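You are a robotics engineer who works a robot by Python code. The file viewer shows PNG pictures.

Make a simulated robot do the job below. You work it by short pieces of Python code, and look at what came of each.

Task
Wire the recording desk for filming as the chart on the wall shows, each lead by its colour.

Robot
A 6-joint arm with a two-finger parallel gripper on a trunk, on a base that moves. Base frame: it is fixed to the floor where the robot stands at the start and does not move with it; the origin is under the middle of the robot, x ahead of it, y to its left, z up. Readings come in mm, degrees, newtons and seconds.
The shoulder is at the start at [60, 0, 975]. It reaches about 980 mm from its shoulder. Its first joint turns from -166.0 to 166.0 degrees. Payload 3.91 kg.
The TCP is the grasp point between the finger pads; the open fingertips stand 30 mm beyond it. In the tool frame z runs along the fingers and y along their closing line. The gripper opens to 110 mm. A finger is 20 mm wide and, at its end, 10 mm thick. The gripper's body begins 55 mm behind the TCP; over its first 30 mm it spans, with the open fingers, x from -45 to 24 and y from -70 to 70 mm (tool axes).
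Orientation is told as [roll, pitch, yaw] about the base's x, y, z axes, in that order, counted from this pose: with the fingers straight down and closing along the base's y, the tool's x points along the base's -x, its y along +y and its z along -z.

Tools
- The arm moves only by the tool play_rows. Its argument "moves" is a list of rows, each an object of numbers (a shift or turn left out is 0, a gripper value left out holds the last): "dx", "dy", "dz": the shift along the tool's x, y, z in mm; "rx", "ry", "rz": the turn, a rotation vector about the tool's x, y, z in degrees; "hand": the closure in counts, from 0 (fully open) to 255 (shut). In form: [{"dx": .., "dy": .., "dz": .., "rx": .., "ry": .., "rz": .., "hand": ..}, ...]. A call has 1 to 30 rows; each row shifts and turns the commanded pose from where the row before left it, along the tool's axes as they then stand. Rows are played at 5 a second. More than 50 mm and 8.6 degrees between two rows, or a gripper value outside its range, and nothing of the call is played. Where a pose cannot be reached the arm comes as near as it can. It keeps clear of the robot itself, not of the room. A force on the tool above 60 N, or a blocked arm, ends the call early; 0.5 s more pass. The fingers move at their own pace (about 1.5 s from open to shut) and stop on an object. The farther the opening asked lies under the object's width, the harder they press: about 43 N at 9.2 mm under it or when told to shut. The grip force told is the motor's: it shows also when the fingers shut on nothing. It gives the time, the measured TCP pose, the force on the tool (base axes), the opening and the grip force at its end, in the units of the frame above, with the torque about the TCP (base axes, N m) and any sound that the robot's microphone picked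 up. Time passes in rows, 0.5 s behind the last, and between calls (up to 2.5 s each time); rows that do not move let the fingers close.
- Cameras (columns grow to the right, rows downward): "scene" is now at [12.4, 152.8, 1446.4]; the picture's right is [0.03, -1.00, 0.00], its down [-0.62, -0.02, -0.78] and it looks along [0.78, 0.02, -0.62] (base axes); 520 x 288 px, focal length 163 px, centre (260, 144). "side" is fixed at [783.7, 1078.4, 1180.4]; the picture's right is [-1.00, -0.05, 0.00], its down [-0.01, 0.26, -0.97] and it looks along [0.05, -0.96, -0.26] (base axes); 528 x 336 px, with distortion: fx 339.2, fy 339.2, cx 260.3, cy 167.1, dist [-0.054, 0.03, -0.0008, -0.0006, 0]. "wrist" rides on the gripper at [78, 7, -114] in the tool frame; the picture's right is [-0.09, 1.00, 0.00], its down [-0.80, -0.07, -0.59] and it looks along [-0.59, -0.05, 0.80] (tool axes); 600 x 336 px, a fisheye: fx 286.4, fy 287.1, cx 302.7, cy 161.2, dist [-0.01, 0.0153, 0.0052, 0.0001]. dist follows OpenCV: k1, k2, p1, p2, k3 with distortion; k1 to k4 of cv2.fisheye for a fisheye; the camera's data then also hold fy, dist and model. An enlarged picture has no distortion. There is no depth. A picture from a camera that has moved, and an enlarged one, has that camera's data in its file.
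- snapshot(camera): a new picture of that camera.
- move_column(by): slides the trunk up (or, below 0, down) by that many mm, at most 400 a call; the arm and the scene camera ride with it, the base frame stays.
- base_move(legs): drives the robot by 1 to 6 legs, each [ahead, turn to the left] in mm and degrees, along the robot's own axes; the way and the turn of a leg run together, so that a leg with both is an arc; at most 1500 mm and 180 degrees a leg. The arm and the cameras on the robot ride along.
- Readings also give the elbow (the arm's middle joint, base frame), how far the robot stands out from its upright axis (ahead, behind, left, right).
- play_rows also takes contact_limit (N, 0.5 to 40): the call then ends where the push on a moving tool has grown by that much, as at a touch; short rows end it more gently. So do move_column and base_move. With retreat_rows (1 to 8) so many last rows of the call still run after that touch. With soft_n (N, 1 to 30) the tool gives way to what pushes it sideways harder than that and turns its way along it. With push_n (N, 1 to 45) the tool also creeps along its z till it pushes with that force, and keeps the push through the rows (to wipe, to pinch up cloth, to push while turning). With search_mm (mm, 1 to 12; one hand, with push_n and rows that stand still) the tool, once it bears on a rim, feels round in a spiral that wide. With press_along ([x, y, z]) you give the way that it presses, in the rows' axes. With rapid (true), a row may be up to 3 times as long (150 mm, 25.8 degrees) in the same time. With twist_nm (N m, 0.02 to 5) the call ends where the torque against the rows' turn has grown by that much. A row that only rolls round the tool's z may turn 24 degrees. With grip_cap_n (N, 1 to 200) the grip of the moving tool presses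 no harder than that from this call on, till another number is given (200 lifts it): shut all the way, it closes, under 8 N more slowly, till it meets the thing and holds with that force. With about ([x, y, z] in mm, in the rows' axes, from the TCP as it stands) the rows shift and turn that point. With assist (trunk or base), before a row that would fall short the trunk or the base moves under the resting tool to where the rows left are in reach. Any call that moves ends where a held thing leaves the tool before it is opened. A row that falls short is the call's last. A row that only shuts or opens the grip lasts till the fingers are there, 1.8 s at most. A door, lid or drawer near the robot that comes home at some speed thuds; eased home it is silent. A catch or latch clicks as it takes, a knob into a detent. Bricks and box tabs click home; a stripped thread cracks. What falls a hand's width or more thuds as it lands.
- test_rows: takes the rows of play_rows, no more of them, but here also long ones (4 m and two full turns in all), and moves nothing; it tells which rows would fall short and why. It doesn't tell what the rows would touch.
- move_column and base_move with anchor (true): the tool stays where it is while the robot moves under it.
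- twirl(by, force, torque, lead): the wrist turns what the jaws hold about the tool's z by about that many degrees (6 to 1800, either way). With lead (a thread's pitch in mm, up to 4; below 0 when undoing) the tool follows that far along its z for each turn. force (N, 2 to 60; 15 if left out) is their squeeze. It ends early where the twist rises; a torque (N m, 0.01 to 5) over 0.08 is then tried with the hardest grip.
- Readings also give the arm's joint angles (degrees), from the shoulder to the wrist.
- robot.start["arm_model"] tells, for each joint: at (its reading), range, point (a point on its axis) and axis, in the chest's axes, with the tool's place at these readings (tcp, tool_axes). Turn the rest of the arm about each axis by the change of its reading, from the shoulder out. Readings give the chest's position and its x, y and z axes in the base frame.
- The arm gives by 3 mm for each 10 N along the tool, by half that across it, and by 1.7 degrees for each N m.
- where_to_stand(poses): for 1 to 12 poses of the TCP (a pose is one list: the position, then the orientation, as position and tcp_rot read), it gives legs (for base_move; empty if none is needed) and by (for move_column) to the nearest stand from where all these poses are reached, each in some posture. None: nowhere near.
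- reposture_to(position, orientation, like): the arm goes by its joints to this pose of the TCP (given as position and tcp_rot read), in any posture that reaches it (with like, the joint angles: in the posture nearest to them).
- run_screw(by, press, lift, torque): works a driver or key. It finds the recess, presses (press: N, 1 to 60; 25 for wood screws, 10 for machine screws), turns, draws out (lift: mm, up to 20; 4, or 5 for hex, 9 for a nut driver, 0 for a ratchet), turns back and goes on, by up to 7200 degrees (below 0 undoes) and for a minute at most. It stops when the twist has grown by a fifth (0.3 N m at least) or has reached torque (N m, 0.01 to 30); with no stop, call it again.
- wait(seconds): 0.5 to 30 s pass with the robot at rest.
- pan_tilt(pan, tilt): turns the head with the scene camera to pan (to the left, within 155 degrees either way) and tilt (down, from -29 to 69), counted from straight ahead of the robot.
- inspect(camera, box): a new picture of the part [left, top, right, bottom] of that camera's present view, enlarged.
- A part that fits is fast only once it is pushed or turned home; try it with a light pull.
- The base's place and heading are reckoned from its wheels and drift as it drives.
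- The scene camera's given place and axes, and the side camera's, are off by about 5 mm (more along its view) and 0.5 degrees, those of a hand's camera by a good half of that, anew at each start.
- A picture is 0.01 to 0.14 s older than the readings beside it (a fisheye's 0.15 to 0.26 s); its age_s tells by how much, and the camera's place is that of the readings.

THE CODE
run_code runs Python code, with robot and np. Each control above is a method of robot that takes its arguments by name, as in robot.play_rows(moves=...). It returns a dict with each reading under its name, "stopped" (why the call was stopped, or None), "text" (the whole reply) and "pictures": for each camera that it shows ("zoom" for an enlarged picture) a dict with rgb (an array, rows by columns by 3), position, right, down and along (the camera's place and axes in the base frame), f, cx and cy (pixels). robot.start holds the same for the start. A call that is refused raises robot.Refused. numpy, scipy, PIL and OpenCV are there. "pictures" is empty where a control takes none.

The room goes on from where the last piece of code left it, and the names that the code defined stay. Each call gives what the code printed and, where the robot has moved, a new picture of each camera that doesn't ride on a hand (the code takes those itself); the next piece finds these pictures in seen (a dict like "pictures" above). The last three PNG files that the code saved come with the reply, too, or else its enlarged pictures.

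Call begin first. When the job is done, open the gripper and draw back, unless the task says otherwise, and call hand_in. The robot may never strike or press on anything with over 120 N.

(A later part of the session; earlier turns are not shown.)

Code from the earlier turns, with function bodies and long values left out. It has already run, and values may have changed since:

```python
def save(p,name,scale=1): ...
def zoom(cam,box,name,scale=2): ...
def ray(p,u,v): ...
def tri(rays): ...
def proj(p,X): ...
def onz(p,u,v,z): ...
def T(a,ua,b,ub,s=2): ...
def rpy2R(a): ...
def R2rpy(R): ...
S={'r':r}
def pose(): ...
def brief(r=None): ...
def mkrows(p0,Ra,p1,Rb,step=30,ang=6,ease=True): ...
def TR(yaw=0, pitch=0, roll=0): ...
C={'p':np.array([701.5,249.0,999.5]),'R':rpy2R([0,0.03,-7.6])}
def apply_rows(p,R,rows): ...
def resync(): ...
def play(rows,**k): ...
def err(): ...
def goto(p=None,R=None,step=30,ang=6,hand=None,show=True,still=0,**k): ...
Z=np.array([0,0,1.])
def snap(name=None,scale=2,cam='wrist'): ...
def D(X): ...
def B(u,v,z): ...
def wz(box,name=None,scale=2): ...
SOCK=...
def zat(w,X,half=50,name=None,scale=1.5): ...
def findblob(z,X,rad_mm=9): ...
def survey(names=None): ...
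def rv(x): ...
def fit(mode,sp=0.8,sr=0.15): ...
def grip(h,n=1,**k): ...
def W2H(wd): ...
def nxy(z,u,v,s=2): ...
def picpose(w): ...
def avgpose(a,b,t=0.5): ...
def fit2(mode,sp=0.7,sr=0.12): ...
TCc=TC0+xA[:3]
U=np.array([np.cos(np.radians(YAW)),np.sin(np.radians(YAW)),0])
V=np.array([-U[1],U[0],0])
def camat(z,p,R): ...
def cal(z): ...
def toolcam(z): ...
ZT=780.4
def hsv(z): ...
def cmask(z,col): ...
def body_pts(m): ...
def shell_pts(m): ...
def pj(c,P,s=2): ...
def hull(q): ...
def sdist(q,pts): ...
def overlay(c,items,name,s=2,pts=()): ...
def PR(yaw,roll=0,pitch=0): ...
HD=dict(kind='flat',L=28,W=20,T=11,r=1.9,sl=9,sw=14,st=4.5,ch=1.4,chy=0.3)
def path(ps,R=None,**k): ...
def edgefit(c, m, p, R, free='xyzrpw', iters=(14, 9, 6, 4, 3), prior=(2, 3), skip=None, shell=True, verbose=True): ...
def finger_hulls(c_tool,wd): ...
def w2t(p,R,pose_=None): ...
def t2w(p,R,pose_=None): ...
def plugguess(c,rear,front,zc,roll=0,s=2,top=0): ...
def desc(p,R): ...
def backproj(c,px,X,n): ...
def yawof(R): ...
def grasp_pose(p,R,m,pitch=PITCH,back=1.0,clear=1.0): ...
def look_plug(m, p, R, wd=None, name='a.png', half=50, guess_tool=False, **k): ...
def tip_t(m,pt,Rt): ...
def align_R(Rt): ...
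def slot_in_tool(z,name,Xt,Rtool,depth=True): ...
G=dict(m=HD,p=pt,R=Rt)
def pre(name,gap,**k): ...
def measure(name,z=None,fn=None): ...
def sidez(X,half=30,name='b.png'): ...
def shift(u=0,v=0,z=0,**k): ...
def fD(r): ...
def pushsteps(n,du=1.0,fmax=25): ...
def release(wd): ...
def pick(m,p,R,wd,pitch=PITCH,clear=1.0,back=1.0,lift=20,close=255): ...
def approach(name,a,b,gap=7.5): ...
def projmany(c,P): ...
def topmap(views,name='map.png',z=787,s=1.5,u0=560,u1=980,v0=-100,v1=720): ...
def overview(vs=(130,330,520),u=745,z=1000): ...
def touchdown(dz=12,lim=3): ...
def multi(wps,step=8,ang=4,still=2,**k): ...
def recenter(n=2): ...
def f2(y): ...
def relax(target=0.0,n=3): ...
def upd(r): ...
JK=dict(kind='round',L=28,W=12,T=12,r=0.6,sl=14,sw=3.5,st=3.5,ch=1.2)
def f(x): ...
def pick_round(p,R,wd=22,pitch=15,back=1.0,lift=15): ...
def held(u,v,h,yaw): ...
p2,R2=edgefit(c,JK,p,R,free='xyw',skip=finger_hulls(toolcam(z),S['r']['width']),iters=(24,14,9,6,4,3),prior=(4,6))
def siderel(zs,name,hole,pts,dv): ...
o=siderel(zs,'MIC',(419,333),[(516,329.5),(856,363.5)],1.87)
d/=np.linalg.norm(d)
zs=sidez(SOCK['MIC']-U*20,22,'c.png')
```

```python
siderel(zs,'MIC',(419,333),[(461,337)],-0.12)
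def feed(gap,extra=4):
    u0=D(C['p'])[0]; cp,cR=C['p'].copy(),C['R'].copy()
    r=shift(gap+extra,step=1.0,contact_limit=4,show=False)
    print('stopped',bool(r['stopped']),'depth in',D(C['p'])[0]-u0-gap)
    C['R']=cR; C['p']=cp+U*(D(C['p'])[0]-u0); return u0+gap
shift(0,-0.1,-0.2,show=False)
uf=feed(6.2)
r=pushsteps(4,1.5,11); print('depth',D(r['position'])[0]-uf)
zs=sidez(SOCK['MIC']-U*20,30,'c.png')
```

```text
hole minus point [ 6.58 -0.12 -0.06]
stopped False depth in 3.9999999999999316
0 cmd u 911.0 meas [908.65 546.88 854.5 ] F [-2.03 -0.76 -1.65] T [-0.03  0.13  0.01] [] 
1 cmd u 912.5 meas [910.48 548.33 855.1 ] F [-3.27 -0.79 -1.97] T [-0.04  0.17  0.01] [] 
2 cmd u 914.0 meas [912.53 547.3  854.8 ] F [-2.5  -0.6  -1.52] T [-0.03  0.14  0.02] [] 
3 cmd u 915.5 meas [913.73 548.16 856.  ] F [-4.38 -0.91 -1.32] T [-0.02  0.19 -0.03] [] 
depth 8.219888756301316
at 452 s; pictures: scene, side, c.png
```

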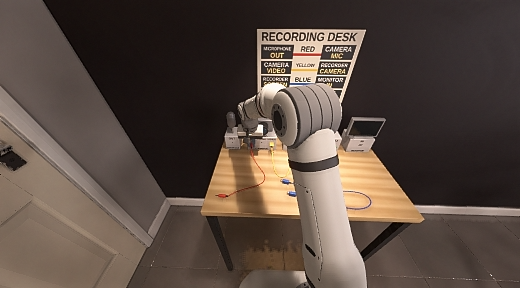

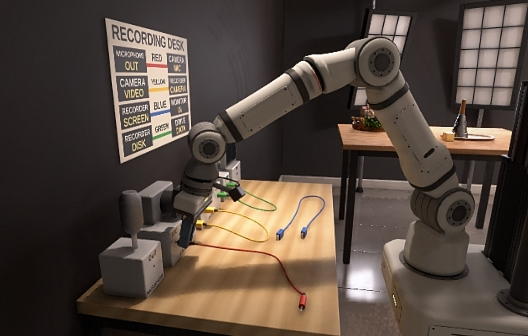

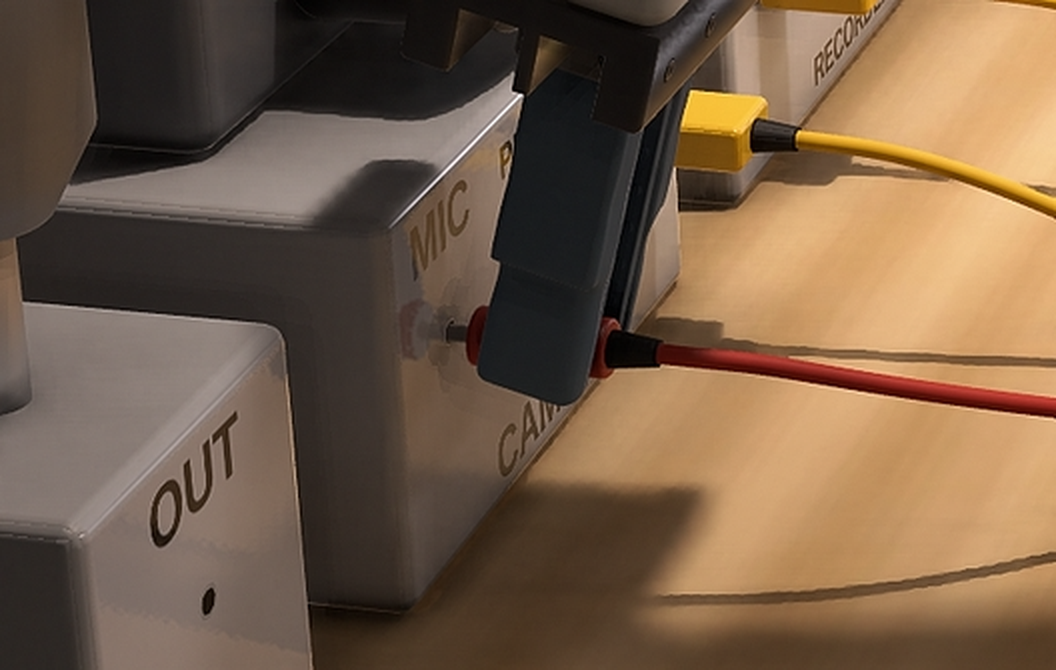

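```python
shift(0,-0.2,-0.3,show=False)
r=pushsteps(11,1.2,14); print('depth',D(r['position'])[0]-uf)
zs=zoom('side',[130,170,240,270],'c.png'); zc=zoom('scene',[225,105,285,160],'b.png')
```

```text
0 cmd u 916.7 meas [914.14 548.12 856.1 ] F [-5.15 -0.32 -1.5 ] T [-0.01  0.17  0.01] [] 
1 cmd u 917.9 meas [915.16 547.24 855.  ] F [-7.32 -1.05 -0.19] T [-0.    0.16 -0.03] [] 
2 cmd u 919.1 meas [915.66 547.31 855.  ] F [-8.69 -1.03 -0.33] T [-0.    0.23 -0.05] [] 
3 cmd u 920.3 meas [915.84 546.73 855.5 ] F [-10.12  -0.97  -1.71] T [-0.02  0.33  0.  ] [] 
4 cmd u 921.5 meas [918.35 546.76 856.1 ] F [-8.69  1.36 -2.73] T [0.04 0.25 0.06] [] 
   >> 457.8 heard: snap
5 cmd u 922.7 meas [918.22 547.75 855.3 ] F [-8.    1.76 -2.64] T [0.05 0.27 0.05] ['heard: snap'] 
6 cmd u 923.9 meas [919.16 546.77 856.4 ] F [-9.01  0.21 -1.7 ] T [ 0.01  0.25 -0.05] [] 
7 cmd u 925.1 meas [919.26 546.78 856.5 ] F [-10.98  -0.09  -1.84] T [-0.    0.31  0.  ] [] 
8 cmd u 926.3 meas [919.37 546.7  856.5 ] F [-13.97   2.21  -1.68] T [0.07 0.35 0.01] [] 
9 cmd u 927.5 meas [919.36 546.79 856.6 ] F [-16.51  -0.43  -1.59] T [-0.04  0.46  0.02] [] 
depth 13.850191093199669
at 461 s; pictures: scene, side, c.png, b.png
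```

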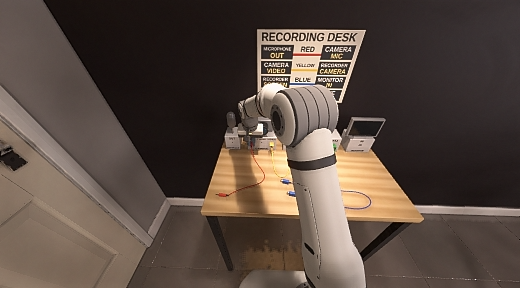

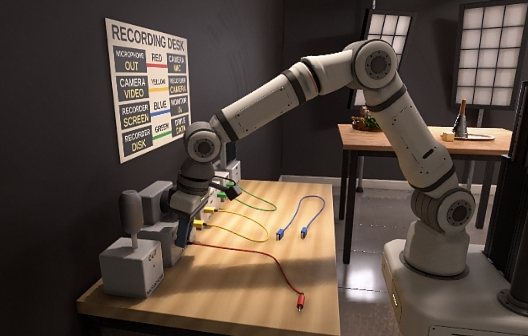

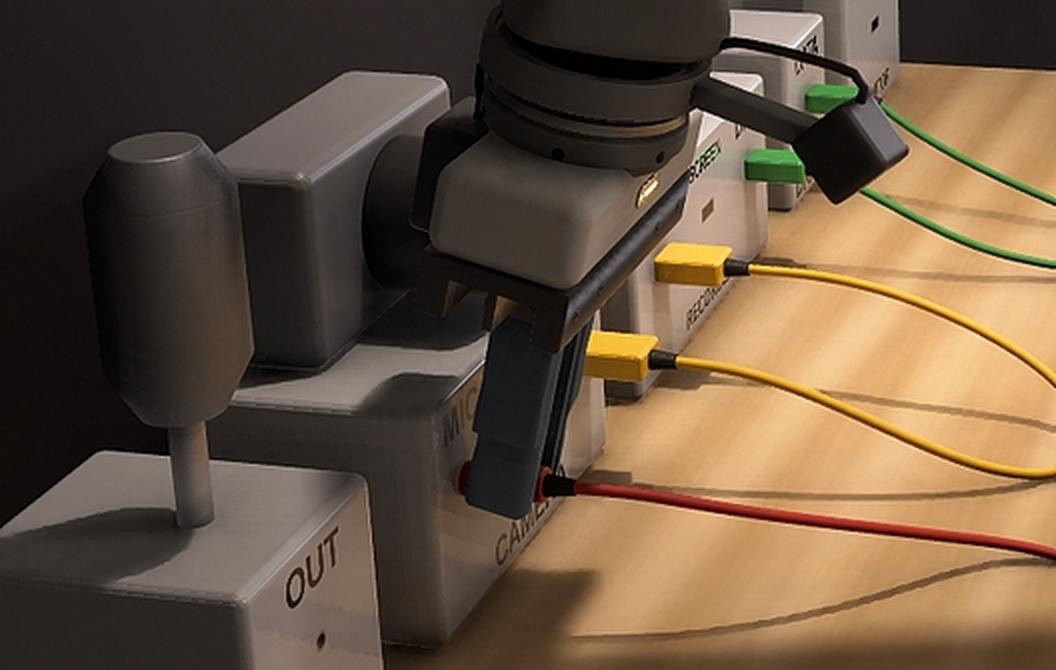

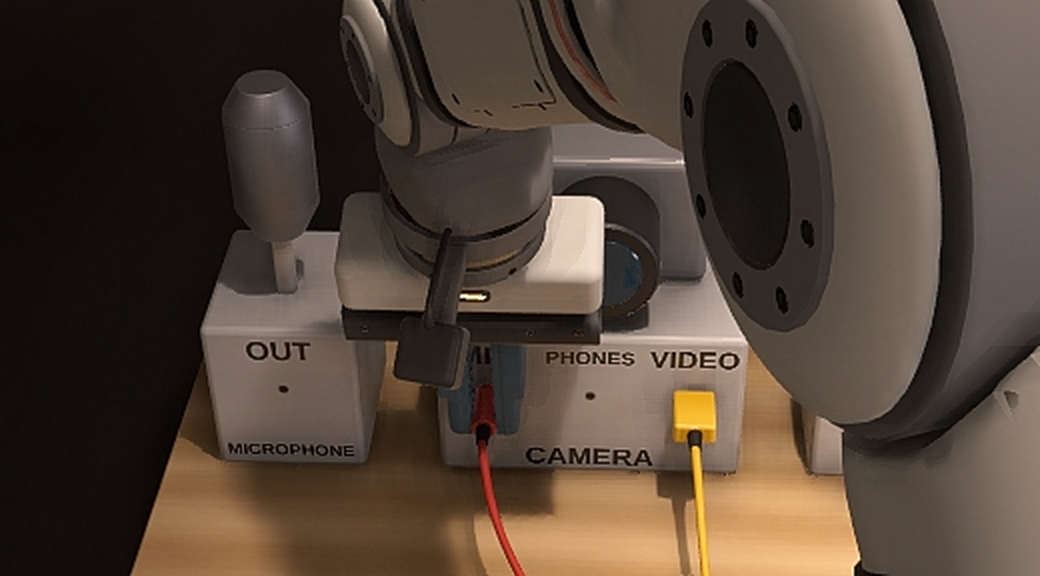

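```python
relax(0); relax(2.5); relax(-1)
release(22)
goto(B(830,570,910),TR(10,12),show=False)
goto(B(660,630,890),TR(85,0),hand=W2H(60),still=3)
w=snap('a.png')
```

```text
relax [-3.63  0.65 -2.46] [919.06 546.75 856.3 ]
  relax [-1.04 -0.08 -2.21] [918.96 546.74 856.2 ]
  relax [ 2.26 -0.3  -2.12] [918.86 546.73 856.1 ]
  relax [-0.65 -0.22 -1.99] [918.96 546.74 856.1 ]
open 21.6 [-0.36 -0.09 -0.5 ]
t 472.3 p [736.5, 538.2, 890.7] rot [-0.5, 0.3, 77.5] F [0.7, -0.3, -0.1] T [0.02, 0.05, 0.01] w 59.4 g 0.1 j [-43.0, 9.9, 0.0, 112.7, -0.6, 57.4, -41.5]  
   | mean force: [-0.17, 0.01, -0.11]
   | joints allow a turn about the tool's z of: [210.0, -130.0]
   err [-1.02  1.02  0.7 ] [-0.4  -0.42  0.1 ]
at 472 s; pictures: scene, side, a.png
```

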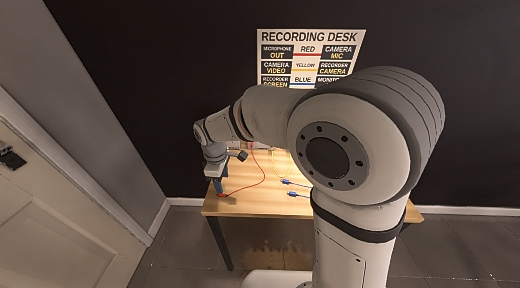

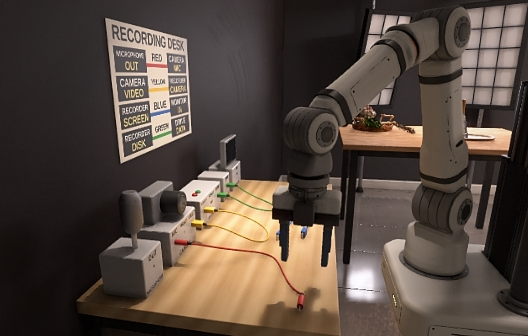

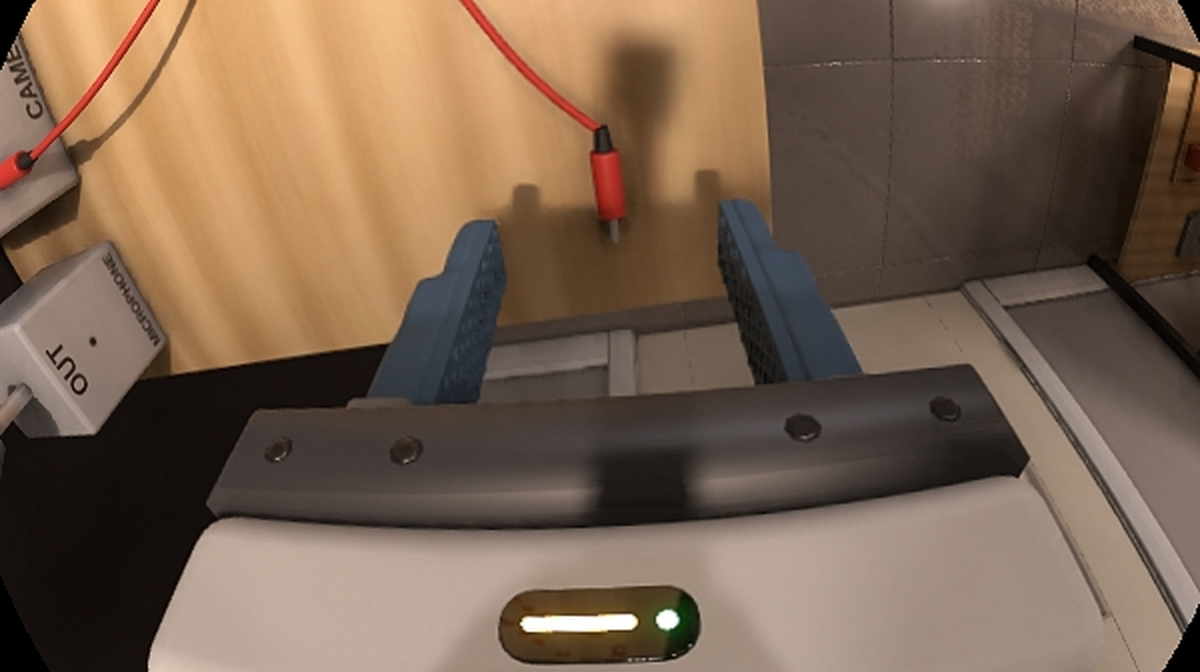

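```python
c=cal(w); p,R=plugguess(c,(604,153),(612,217),ZT+6); print(desc(p,R))
gp,gR=grasp_pose(p,R,JK,15)
goto(gp+Z*40,gR,hand=W2H(24),still=2)
pick_round(p,R,24)
d=G['p']-TCc; d/=np.linalg.norm(d); G['p']=G['p']-d*1.0
r=multi([held(720,660,35,60),held(800,660,44,25),held(860,648,45,3)],step=8,ang=4)
pre('OUT',30,step=8,ang=3,show=False); pre('OUT',10,step=5,still=4)
a,b=measure('OUT',fn='b.png')
zs=sidez(SOCK['OUT']-U*20,22,'c.png')
```

```text
uvz [662.35 644.75 786.4 ] yaw,pitch,roll [86.58  0.    0.  ]
t 473.4 p [743.6, 543.1, 852.6] rot [-0.1, -14.8, 79.0] F [0.4, -0.7, -0.5] T [-0.03, 0.01, 0.01] w 24.6 g 0.1 j [-37.7, 9.6, 0.0, 121.0, 17.1, 40.7, -60.8]  
   | mean force: [0.01, 0.32, -0.36]
   | joints allow a turn about the tool's z of: [230.0, -110.0]
   err [ 3.46  0.16 -0.27] [-0.21 -0.06 -0.01]
  fit dx [-1.56 -0.55  0.    0.    0.    0.76] n [157, 26] med 0.53
uvz [660.88 644.   786.4 ] yaw,pitch,roll [87.34  0.    0.  ]
touch True [739.2, 541.9, 812.8]
t 478.9 p [739.2, 541.8, 812.8] rot [0.0, -14.8, 79.6] F [0.4, -0.4, -0.4] T [-0.01, 0.0, 0.03] w 10.5 g 43.2 j [-37.8, 13.1, 0.0, 124.2, 19.8, 34.5, -64.6]  
   | mean force: [-0.24, -0.15, 1.1]
   | joints allow a turn about the tool's z of: [230.0, -100.0]
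  fit dx [0.22 1.1  0.   0.   0.   0.  ] n [33, 27] med 0.57
on desk [-2.94 -0.02 27.05]
  fit dx [ 0.06 -0.21  0.27  0.    0.17  0.53] n [36, 27] med 0.37
free fit [-2.88 -0.23 27.32] uvz [661.16 645.13 802.16] yaw,pitch,roll [87.87  0.17  0.  ]
t 489.8 p [971.1, 520.7, 855.7] rot [-0.2, -15.2, -7.6] F [-0.3, 0.0, -0.1] T [-0.01, -0.01, 0.0] w 10.5 g 42.9 j [-31.7, 32.5, 0.0, 85.2, -10.7, 49.9, 37.9]  
   | mean force: [-0.18, -0.1, -0.17]
   | joints allow a turn about the tool's z of: [130.0, -210.0]
   err [-0.97 -1.81  0.79] [-0.22 -0.17 -0.05]
OUT slot minus tip (u,v,z): by pose [10.54  2.72 -0.7 ]  by size [ 9.87  2.74 -0.2 ] size 4.66 4.48
at 490 s; pictures: scene, side, a.png, b.png, c.png
```

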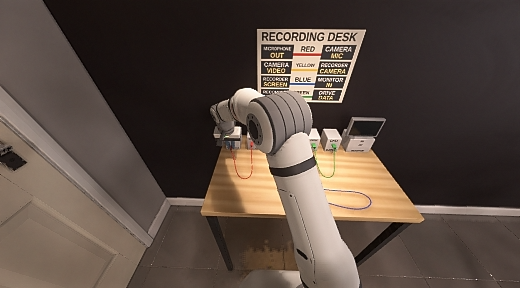

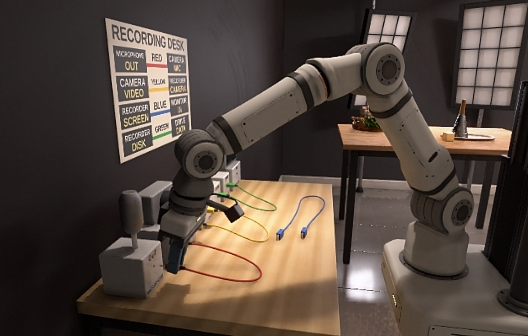

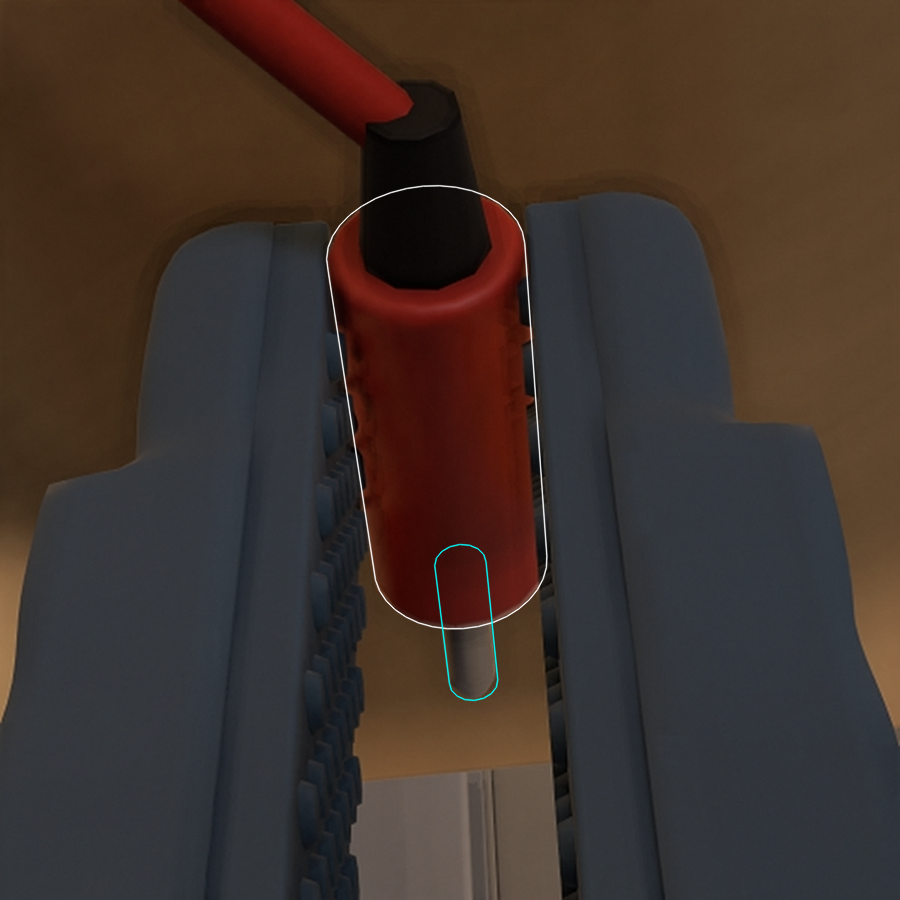

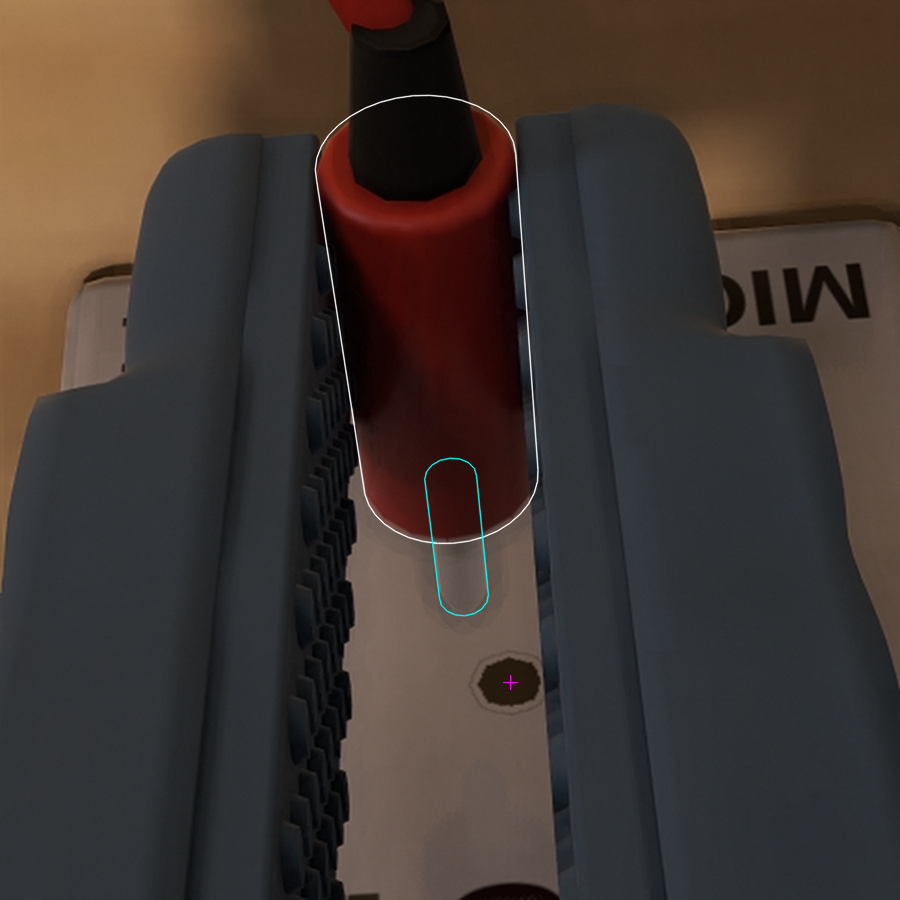

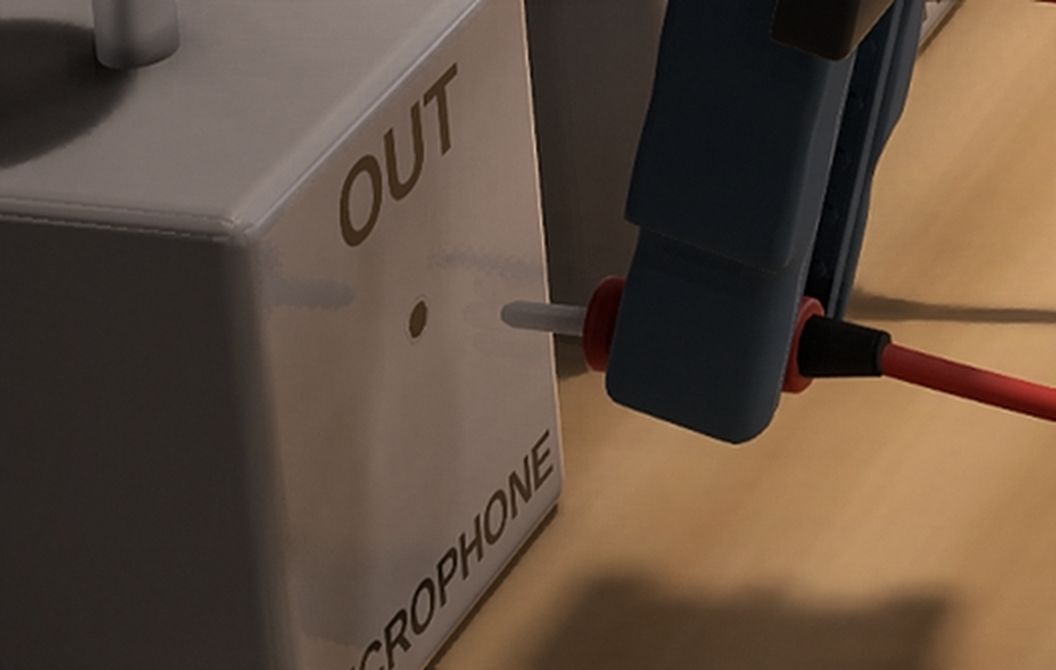

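```python
o=siderel(zs,'OUT',(418,319),[(501,314),(884,354)],2.73)
print('pitch (nose up +)',np.degrees(np.arctan2(o[1][2]-o[0][2],o[1][0]-o[0][0])))
shift(5,2.73,(o[0][2]-0.45)/2,step=3,still=4,show=False)
a,b=measure('OUT',fn='b.png')
zs=sidez(SOCK['OUT']-U*20,22,'c.png')
```

```text
hole minus point [10.13  2.73 -0.22]
  hole minus point [62.47  2.73 -0.42]
pitch (nose up +) -0.2163499150286979
OUT slot minus tip (u,v,z): by pose [ 5.02 -0.14 -0.35]  by size [ 5.02 -0.14 -0.35] size 4.64 4.57
at 491 s; pictures: scene, side, b.png, c.png
```

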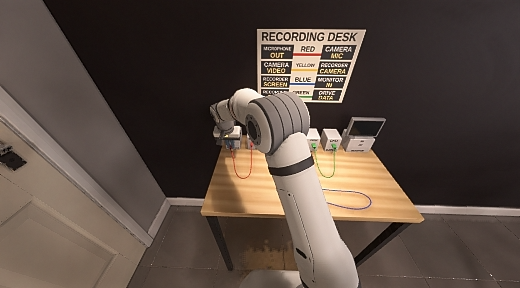

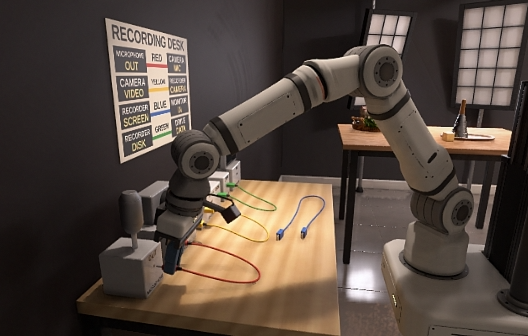

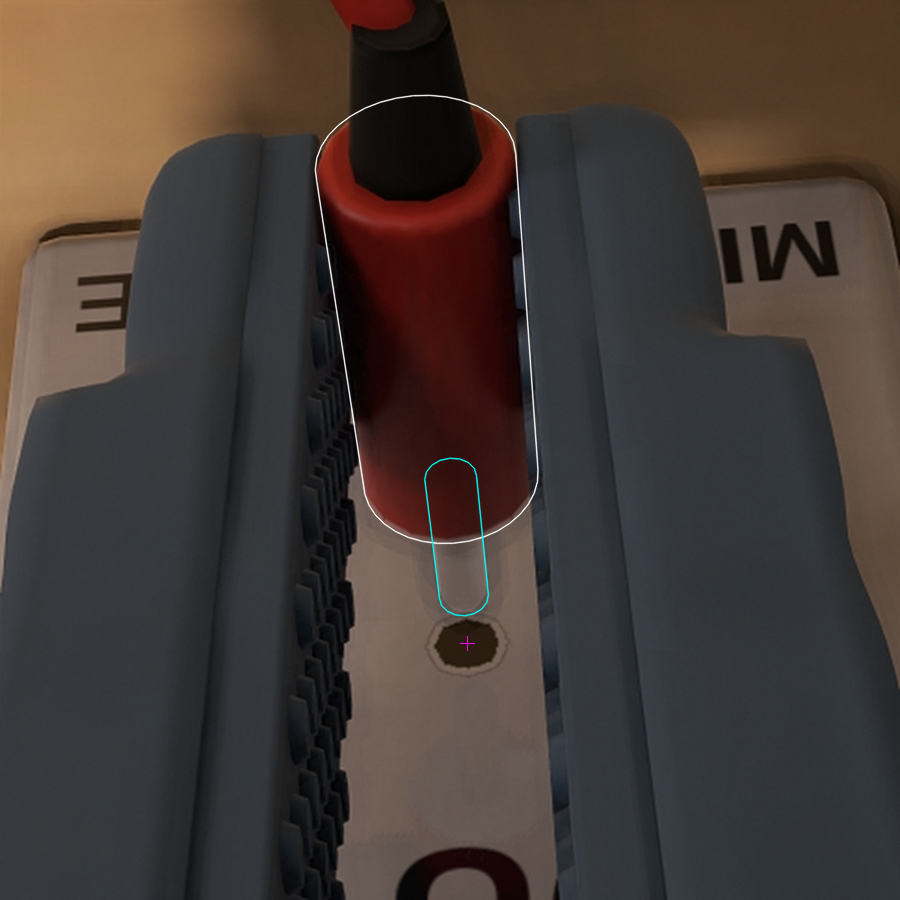

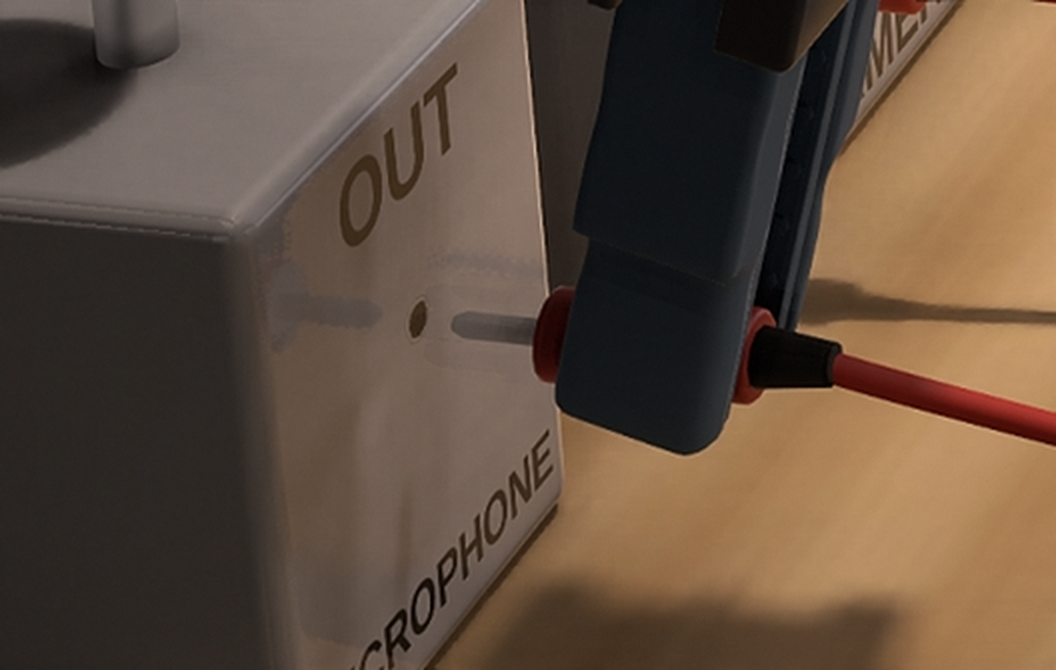

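```python
shift(0,-0.1,-0.2,show=False)
uf=feed(5.0)
r=pushsteps(4,1.5,11); print('depth',D(r['position'])[0]-uf)
zs=zoom('side',[95,175,215,300],'c.png')
```

```text
stopped True depth in 2.1875051977887097
0 cmd u 908.1 meas [908.11 648.5  855.1 ] F [-2.1  -2.73  0.26] T [-0.08  0.03 -0.08] [] 
1 cmd u 909.6 meas [909.19 647.94 855.7 ] F [-3.   -3.16  0.14] T [-0.1   0.06 -0.15] [] 
2 cmd u 911.1 meas [911.09 648.09 854.2 ] F [-2.5  -3.74 -0.39] T [-0.07  0.07 -0.1 ] [] 
3 cmd u 912.6 meas [911.02 647.07 855.1 ] F [-3.1  -2.9   0.43] T [-0.12  0.06 -0.12] [] 
depth 6.601756130998297
at 498 s; pictures: scene, side, c.png
```

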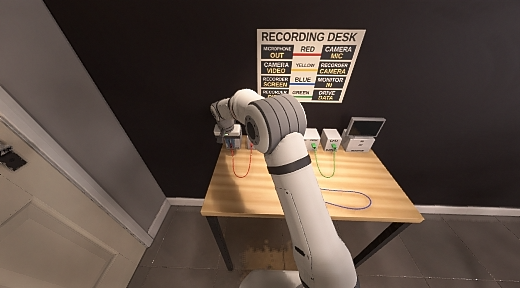

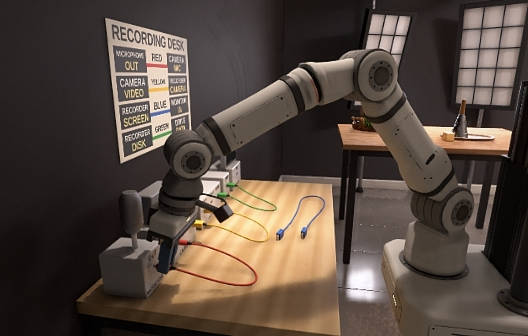

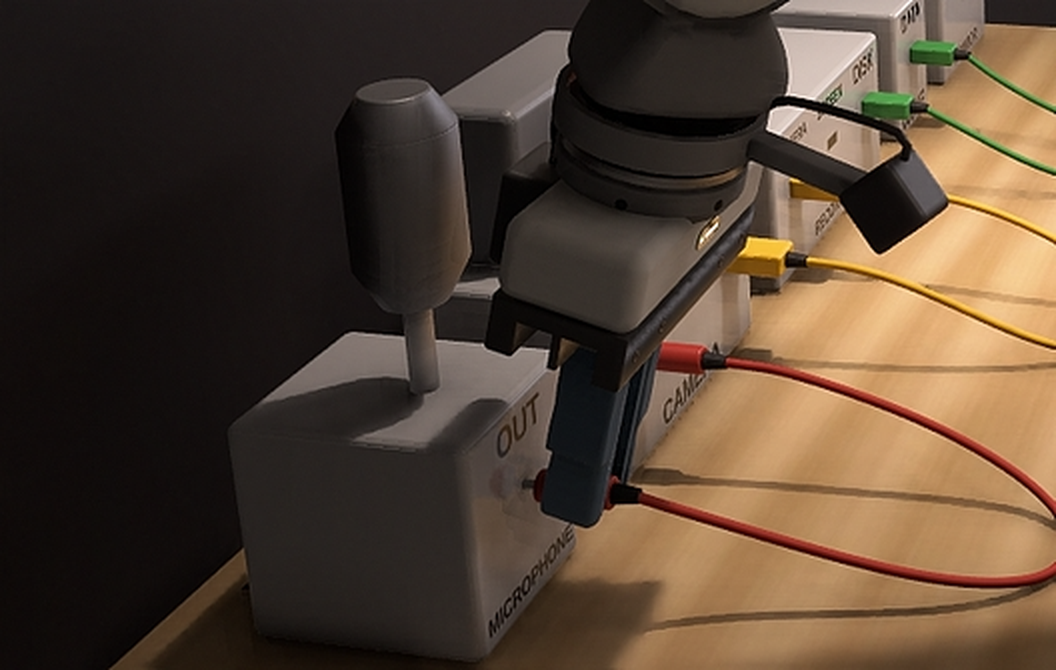

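```python
shift(0,-0.7,0,show=False)
r=pushsteps(13,1.2,14); print('depth',D(r['position'])[0]-uf)
zs=zoom('side',[105,200,205,290],'c.png')
```

```text
0 cmd u 913.8 meas [911.59 646.64 855.  ] F [-4.91  0.97  1.23] T [0.01 0.08 0.05] [] 
1 cmd u 915.0 meas [913.37 646.88 855.6 ] F [-6.67 -0.94  0.27] T [-0.05  0.17 -0.05] [] 
2 cmd u 916.2 meas [913.77 646.93 855.5 ] F [-7.59 -1.19  2.05] T [-0.04  0.15 -0.06] [] 
3 cmd u 917.4 meas [915.07 647.71 854.8 ] F [-10.05  -1.42   1.8 ] T [-0.05  0.16 -0.09] [] 
4 cmd u 918.6 meas [918.1  647.71 856.  ] F [-8.43 -1.25 -0.11] T [-0.01  0.18 -0.04] [] 
   >> 503.4 heard: snap
5 cmd u 919.8 meas [918.81 648.42 855.2 ] F [-8.25 -0.97  0.39] T [-0.02  0.21 -0.03] ['heard: snap'] 
6 cmd u 921.0 meas [919.31 646.97 857.  ] F [-9.9  -1.12  0.4 ] T [-0.04  0.19 -0.02] [] 
7 cmd u 922.2 meas [919.41 646.98 857.1 ] F [-13.04  -1.37   0.56] T [ 0.01  0.32 -0.05] [] 
8 cmd u 923.4 meas [919.41 646.98 857.2 ] F [-16.33  -1.49   0.33] T [-0.05  0.35 -0.01] [] 
depth 14.987552783394563
at 506 s; pictures: scene, side, c.png
```

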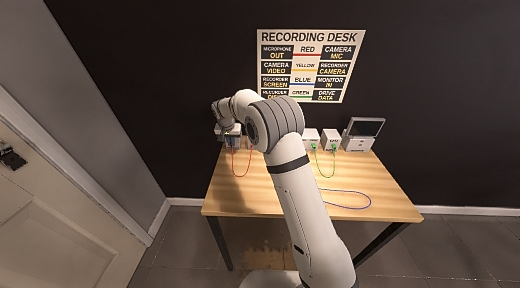

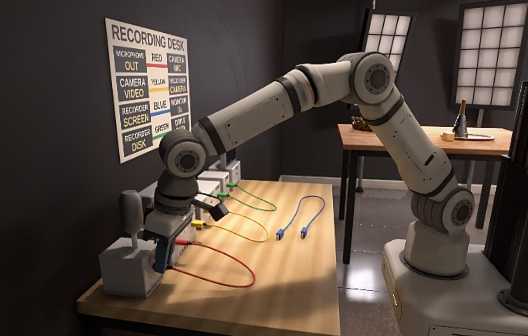

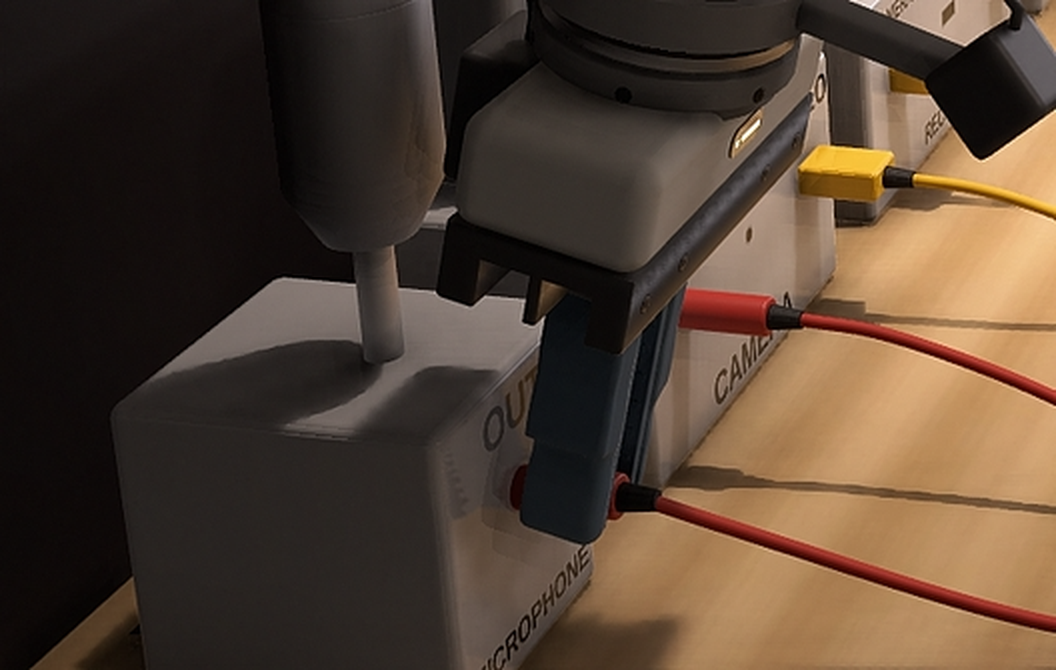

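```python
relax(0); relax(2.5); relax(-1)
r=grip(W2H(22),2); print(r['width'])
shift(-12,0,22,step=6,show=False)
goto(B(830,620,920),TR(10,10),show=False)
goto(B(705,385,880),TR(80,0),hand=W2H(100),still=3)
w=snap('a.png'); za=zat(cal(w),B(703,380,790),75,'b.png',2)
```

```text
relax [-0.99 -0.72  0.29] [919.11 646.94 856.8 ]
  relax [ 2.55 -2.2   0.72] [919.   647.03 856.6 ]
  relax [-0.55 -3.04  0.64] [919.   647.03 856.7 ]
21.6
t 516.1 p [750.6, 289.0, 880.5] rot [-0.3, 0.2, 72.1] F [0.3, -0.1, 0.3] T [0.0, 0.03, 0.02] w 99.9 g 0.1 j [-8.2, 1.7, 0.0, 124.4, -0.3, 53.6, -71.2]  
   | mean force: [-0.37, -0.22, 0.1]
   | joints allow a turn about the tool's z of: [240.0, -100.0]
   err [0.87 0.62 0.5 ] [-0.28 -0.22 -0.3 ]
at 516 s; pictures: scene, side, a.png, b.png
```

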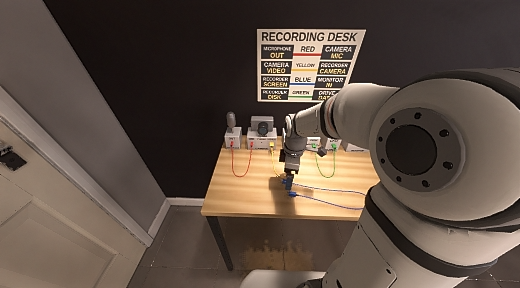

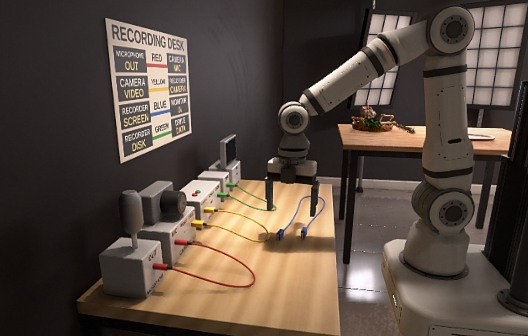

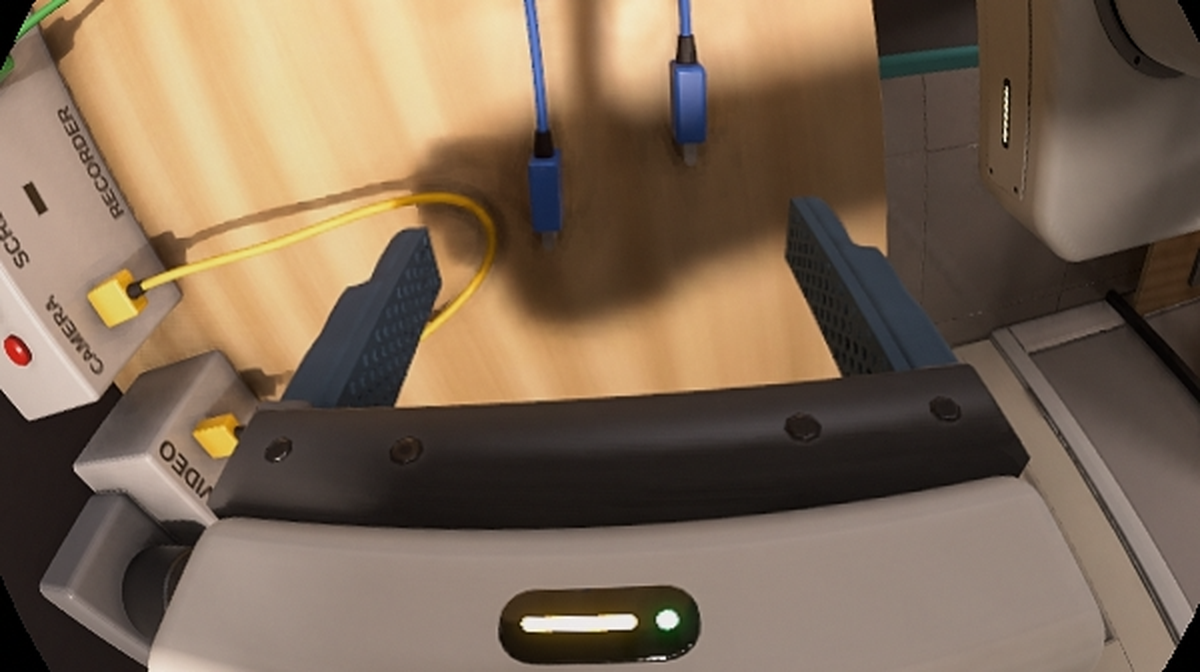

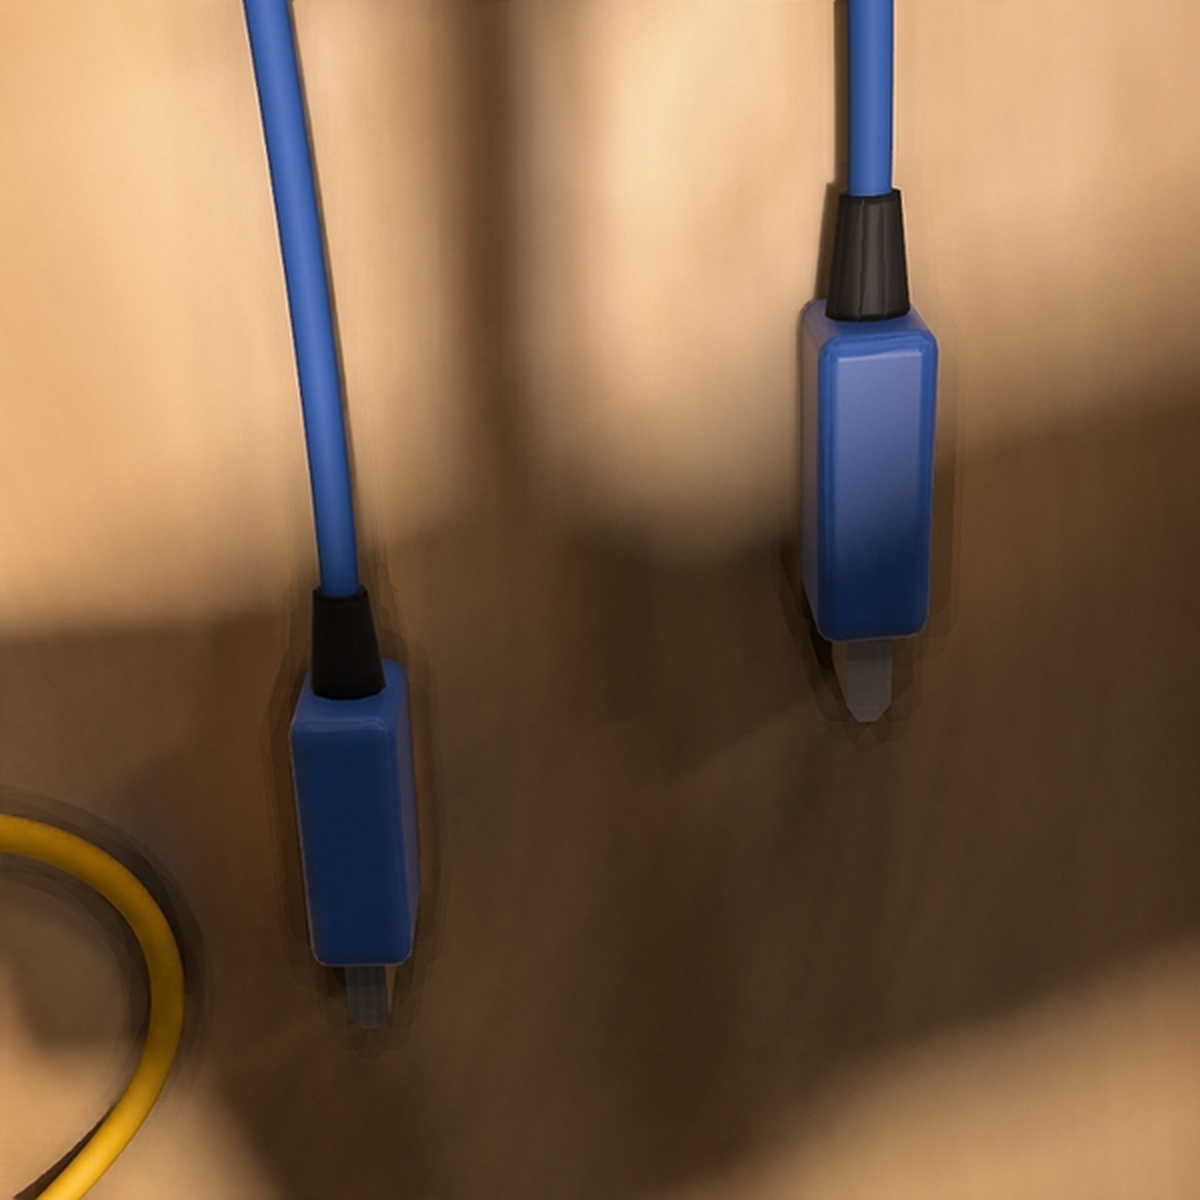

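```python
ca=cal(za); BL=[]
for rear,front in(((345,722),(360,962)),((878,342),(872,636))):
    p,R=plugguess(ca,rear,front,ZT+10,roll=90,top=10); p,R=edgefit(ca,HD,p,R); print(desc(p,R)); BL.append((p*[1,1,0]+Z*(ZT+10),PR(yawof(R),90)))
def topple(p,R,sg,wd=25):
    Rt=TR(yawof(R),0); side=Rt[:,1]*sg; off=wd/2-8.5
    goto(p*[1,1,0]+side*off+Z*(ZT+30+45),Rt,hand=W2H(wd),still=3,show=False)
    pt,Rp,z=look_plug(HD,p,R,name=None); p,R=t2w(pt,Rp); print(desc(p,R))
    goto(p+side*off+Z*(29.8+5.7),step=8,still=3,show=False)
    pt,Rp,z=look_plug(HD,p,R,name='a.png'); wd=S['r']['width']
    gap=sg*pt[1]-5.5+wd/2; h=pt[2]+10-29.8; print('gap',gap,'height',h)
    p0=C['p']+Z*(15.7-h)
    r=path([p0+side*(gap+a)+Z*b for a,b in((0,0),(3,1.4),(6,2.2),(9,2.5),(13,2.5),(16,1.7),(19,0.3),(22,-1.7),(24,-3.0))],step=1.5); brief(r)
    goto(C['p']+Z*10,step=3,show=False); goto(C['p']+Z*35,step=10,hand=W2H(90),still=4,show=False)
topple(*BL[0],1)
w=snap('b.png'); zs=zoom('side',[245,195,345,265],'c.png')
```

```text
fit dx [ 0.41  0.34 -0.16 -0.28  1.26 -0.52] n [85, 17] med 0.26
uvz [731.93 389.39 790.24] yaw,pitch,roll [75.57  0.52 89.72]
  fit dx [-0.07  0.26 -0.66 -0.84  0.41 -0.52] n [98, 22] med 0.08
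uvz [672.67 368.68 789.74] yaw,pitch,roll [79.2   0.52 89.16]
  fit dx [-0.97  1.53  1.75  0.32  0.45 -0.65] n [161, 33] med 0.03
uvz [730.69 390.71 788.65] yaw,pitch,roll [76.03  0.65 90.32]
  fit dx [-1.36 -0.69 -0.13 -0.08 -0.05 -0.14] n [189, 35] med 0.05
gap 2.411225428386498 height 15.567673452725774
t 524.2 p [748.6, 300.7, 822.9] rot [-0.4, 0.2, 67.8] F [0.2, -0.7, -0.8] T [0.01, -0.01, -0.01] w 25.2 g 0.1 j [-10.1, 6.8, 0.0, 129.3, -0.4, 43.7, -64.8]  
   | joints allow a turn about the tool's z of: [230.0, -100.0]
at 527 s; pictures: scene, side, a.png, b.png, c.png
```

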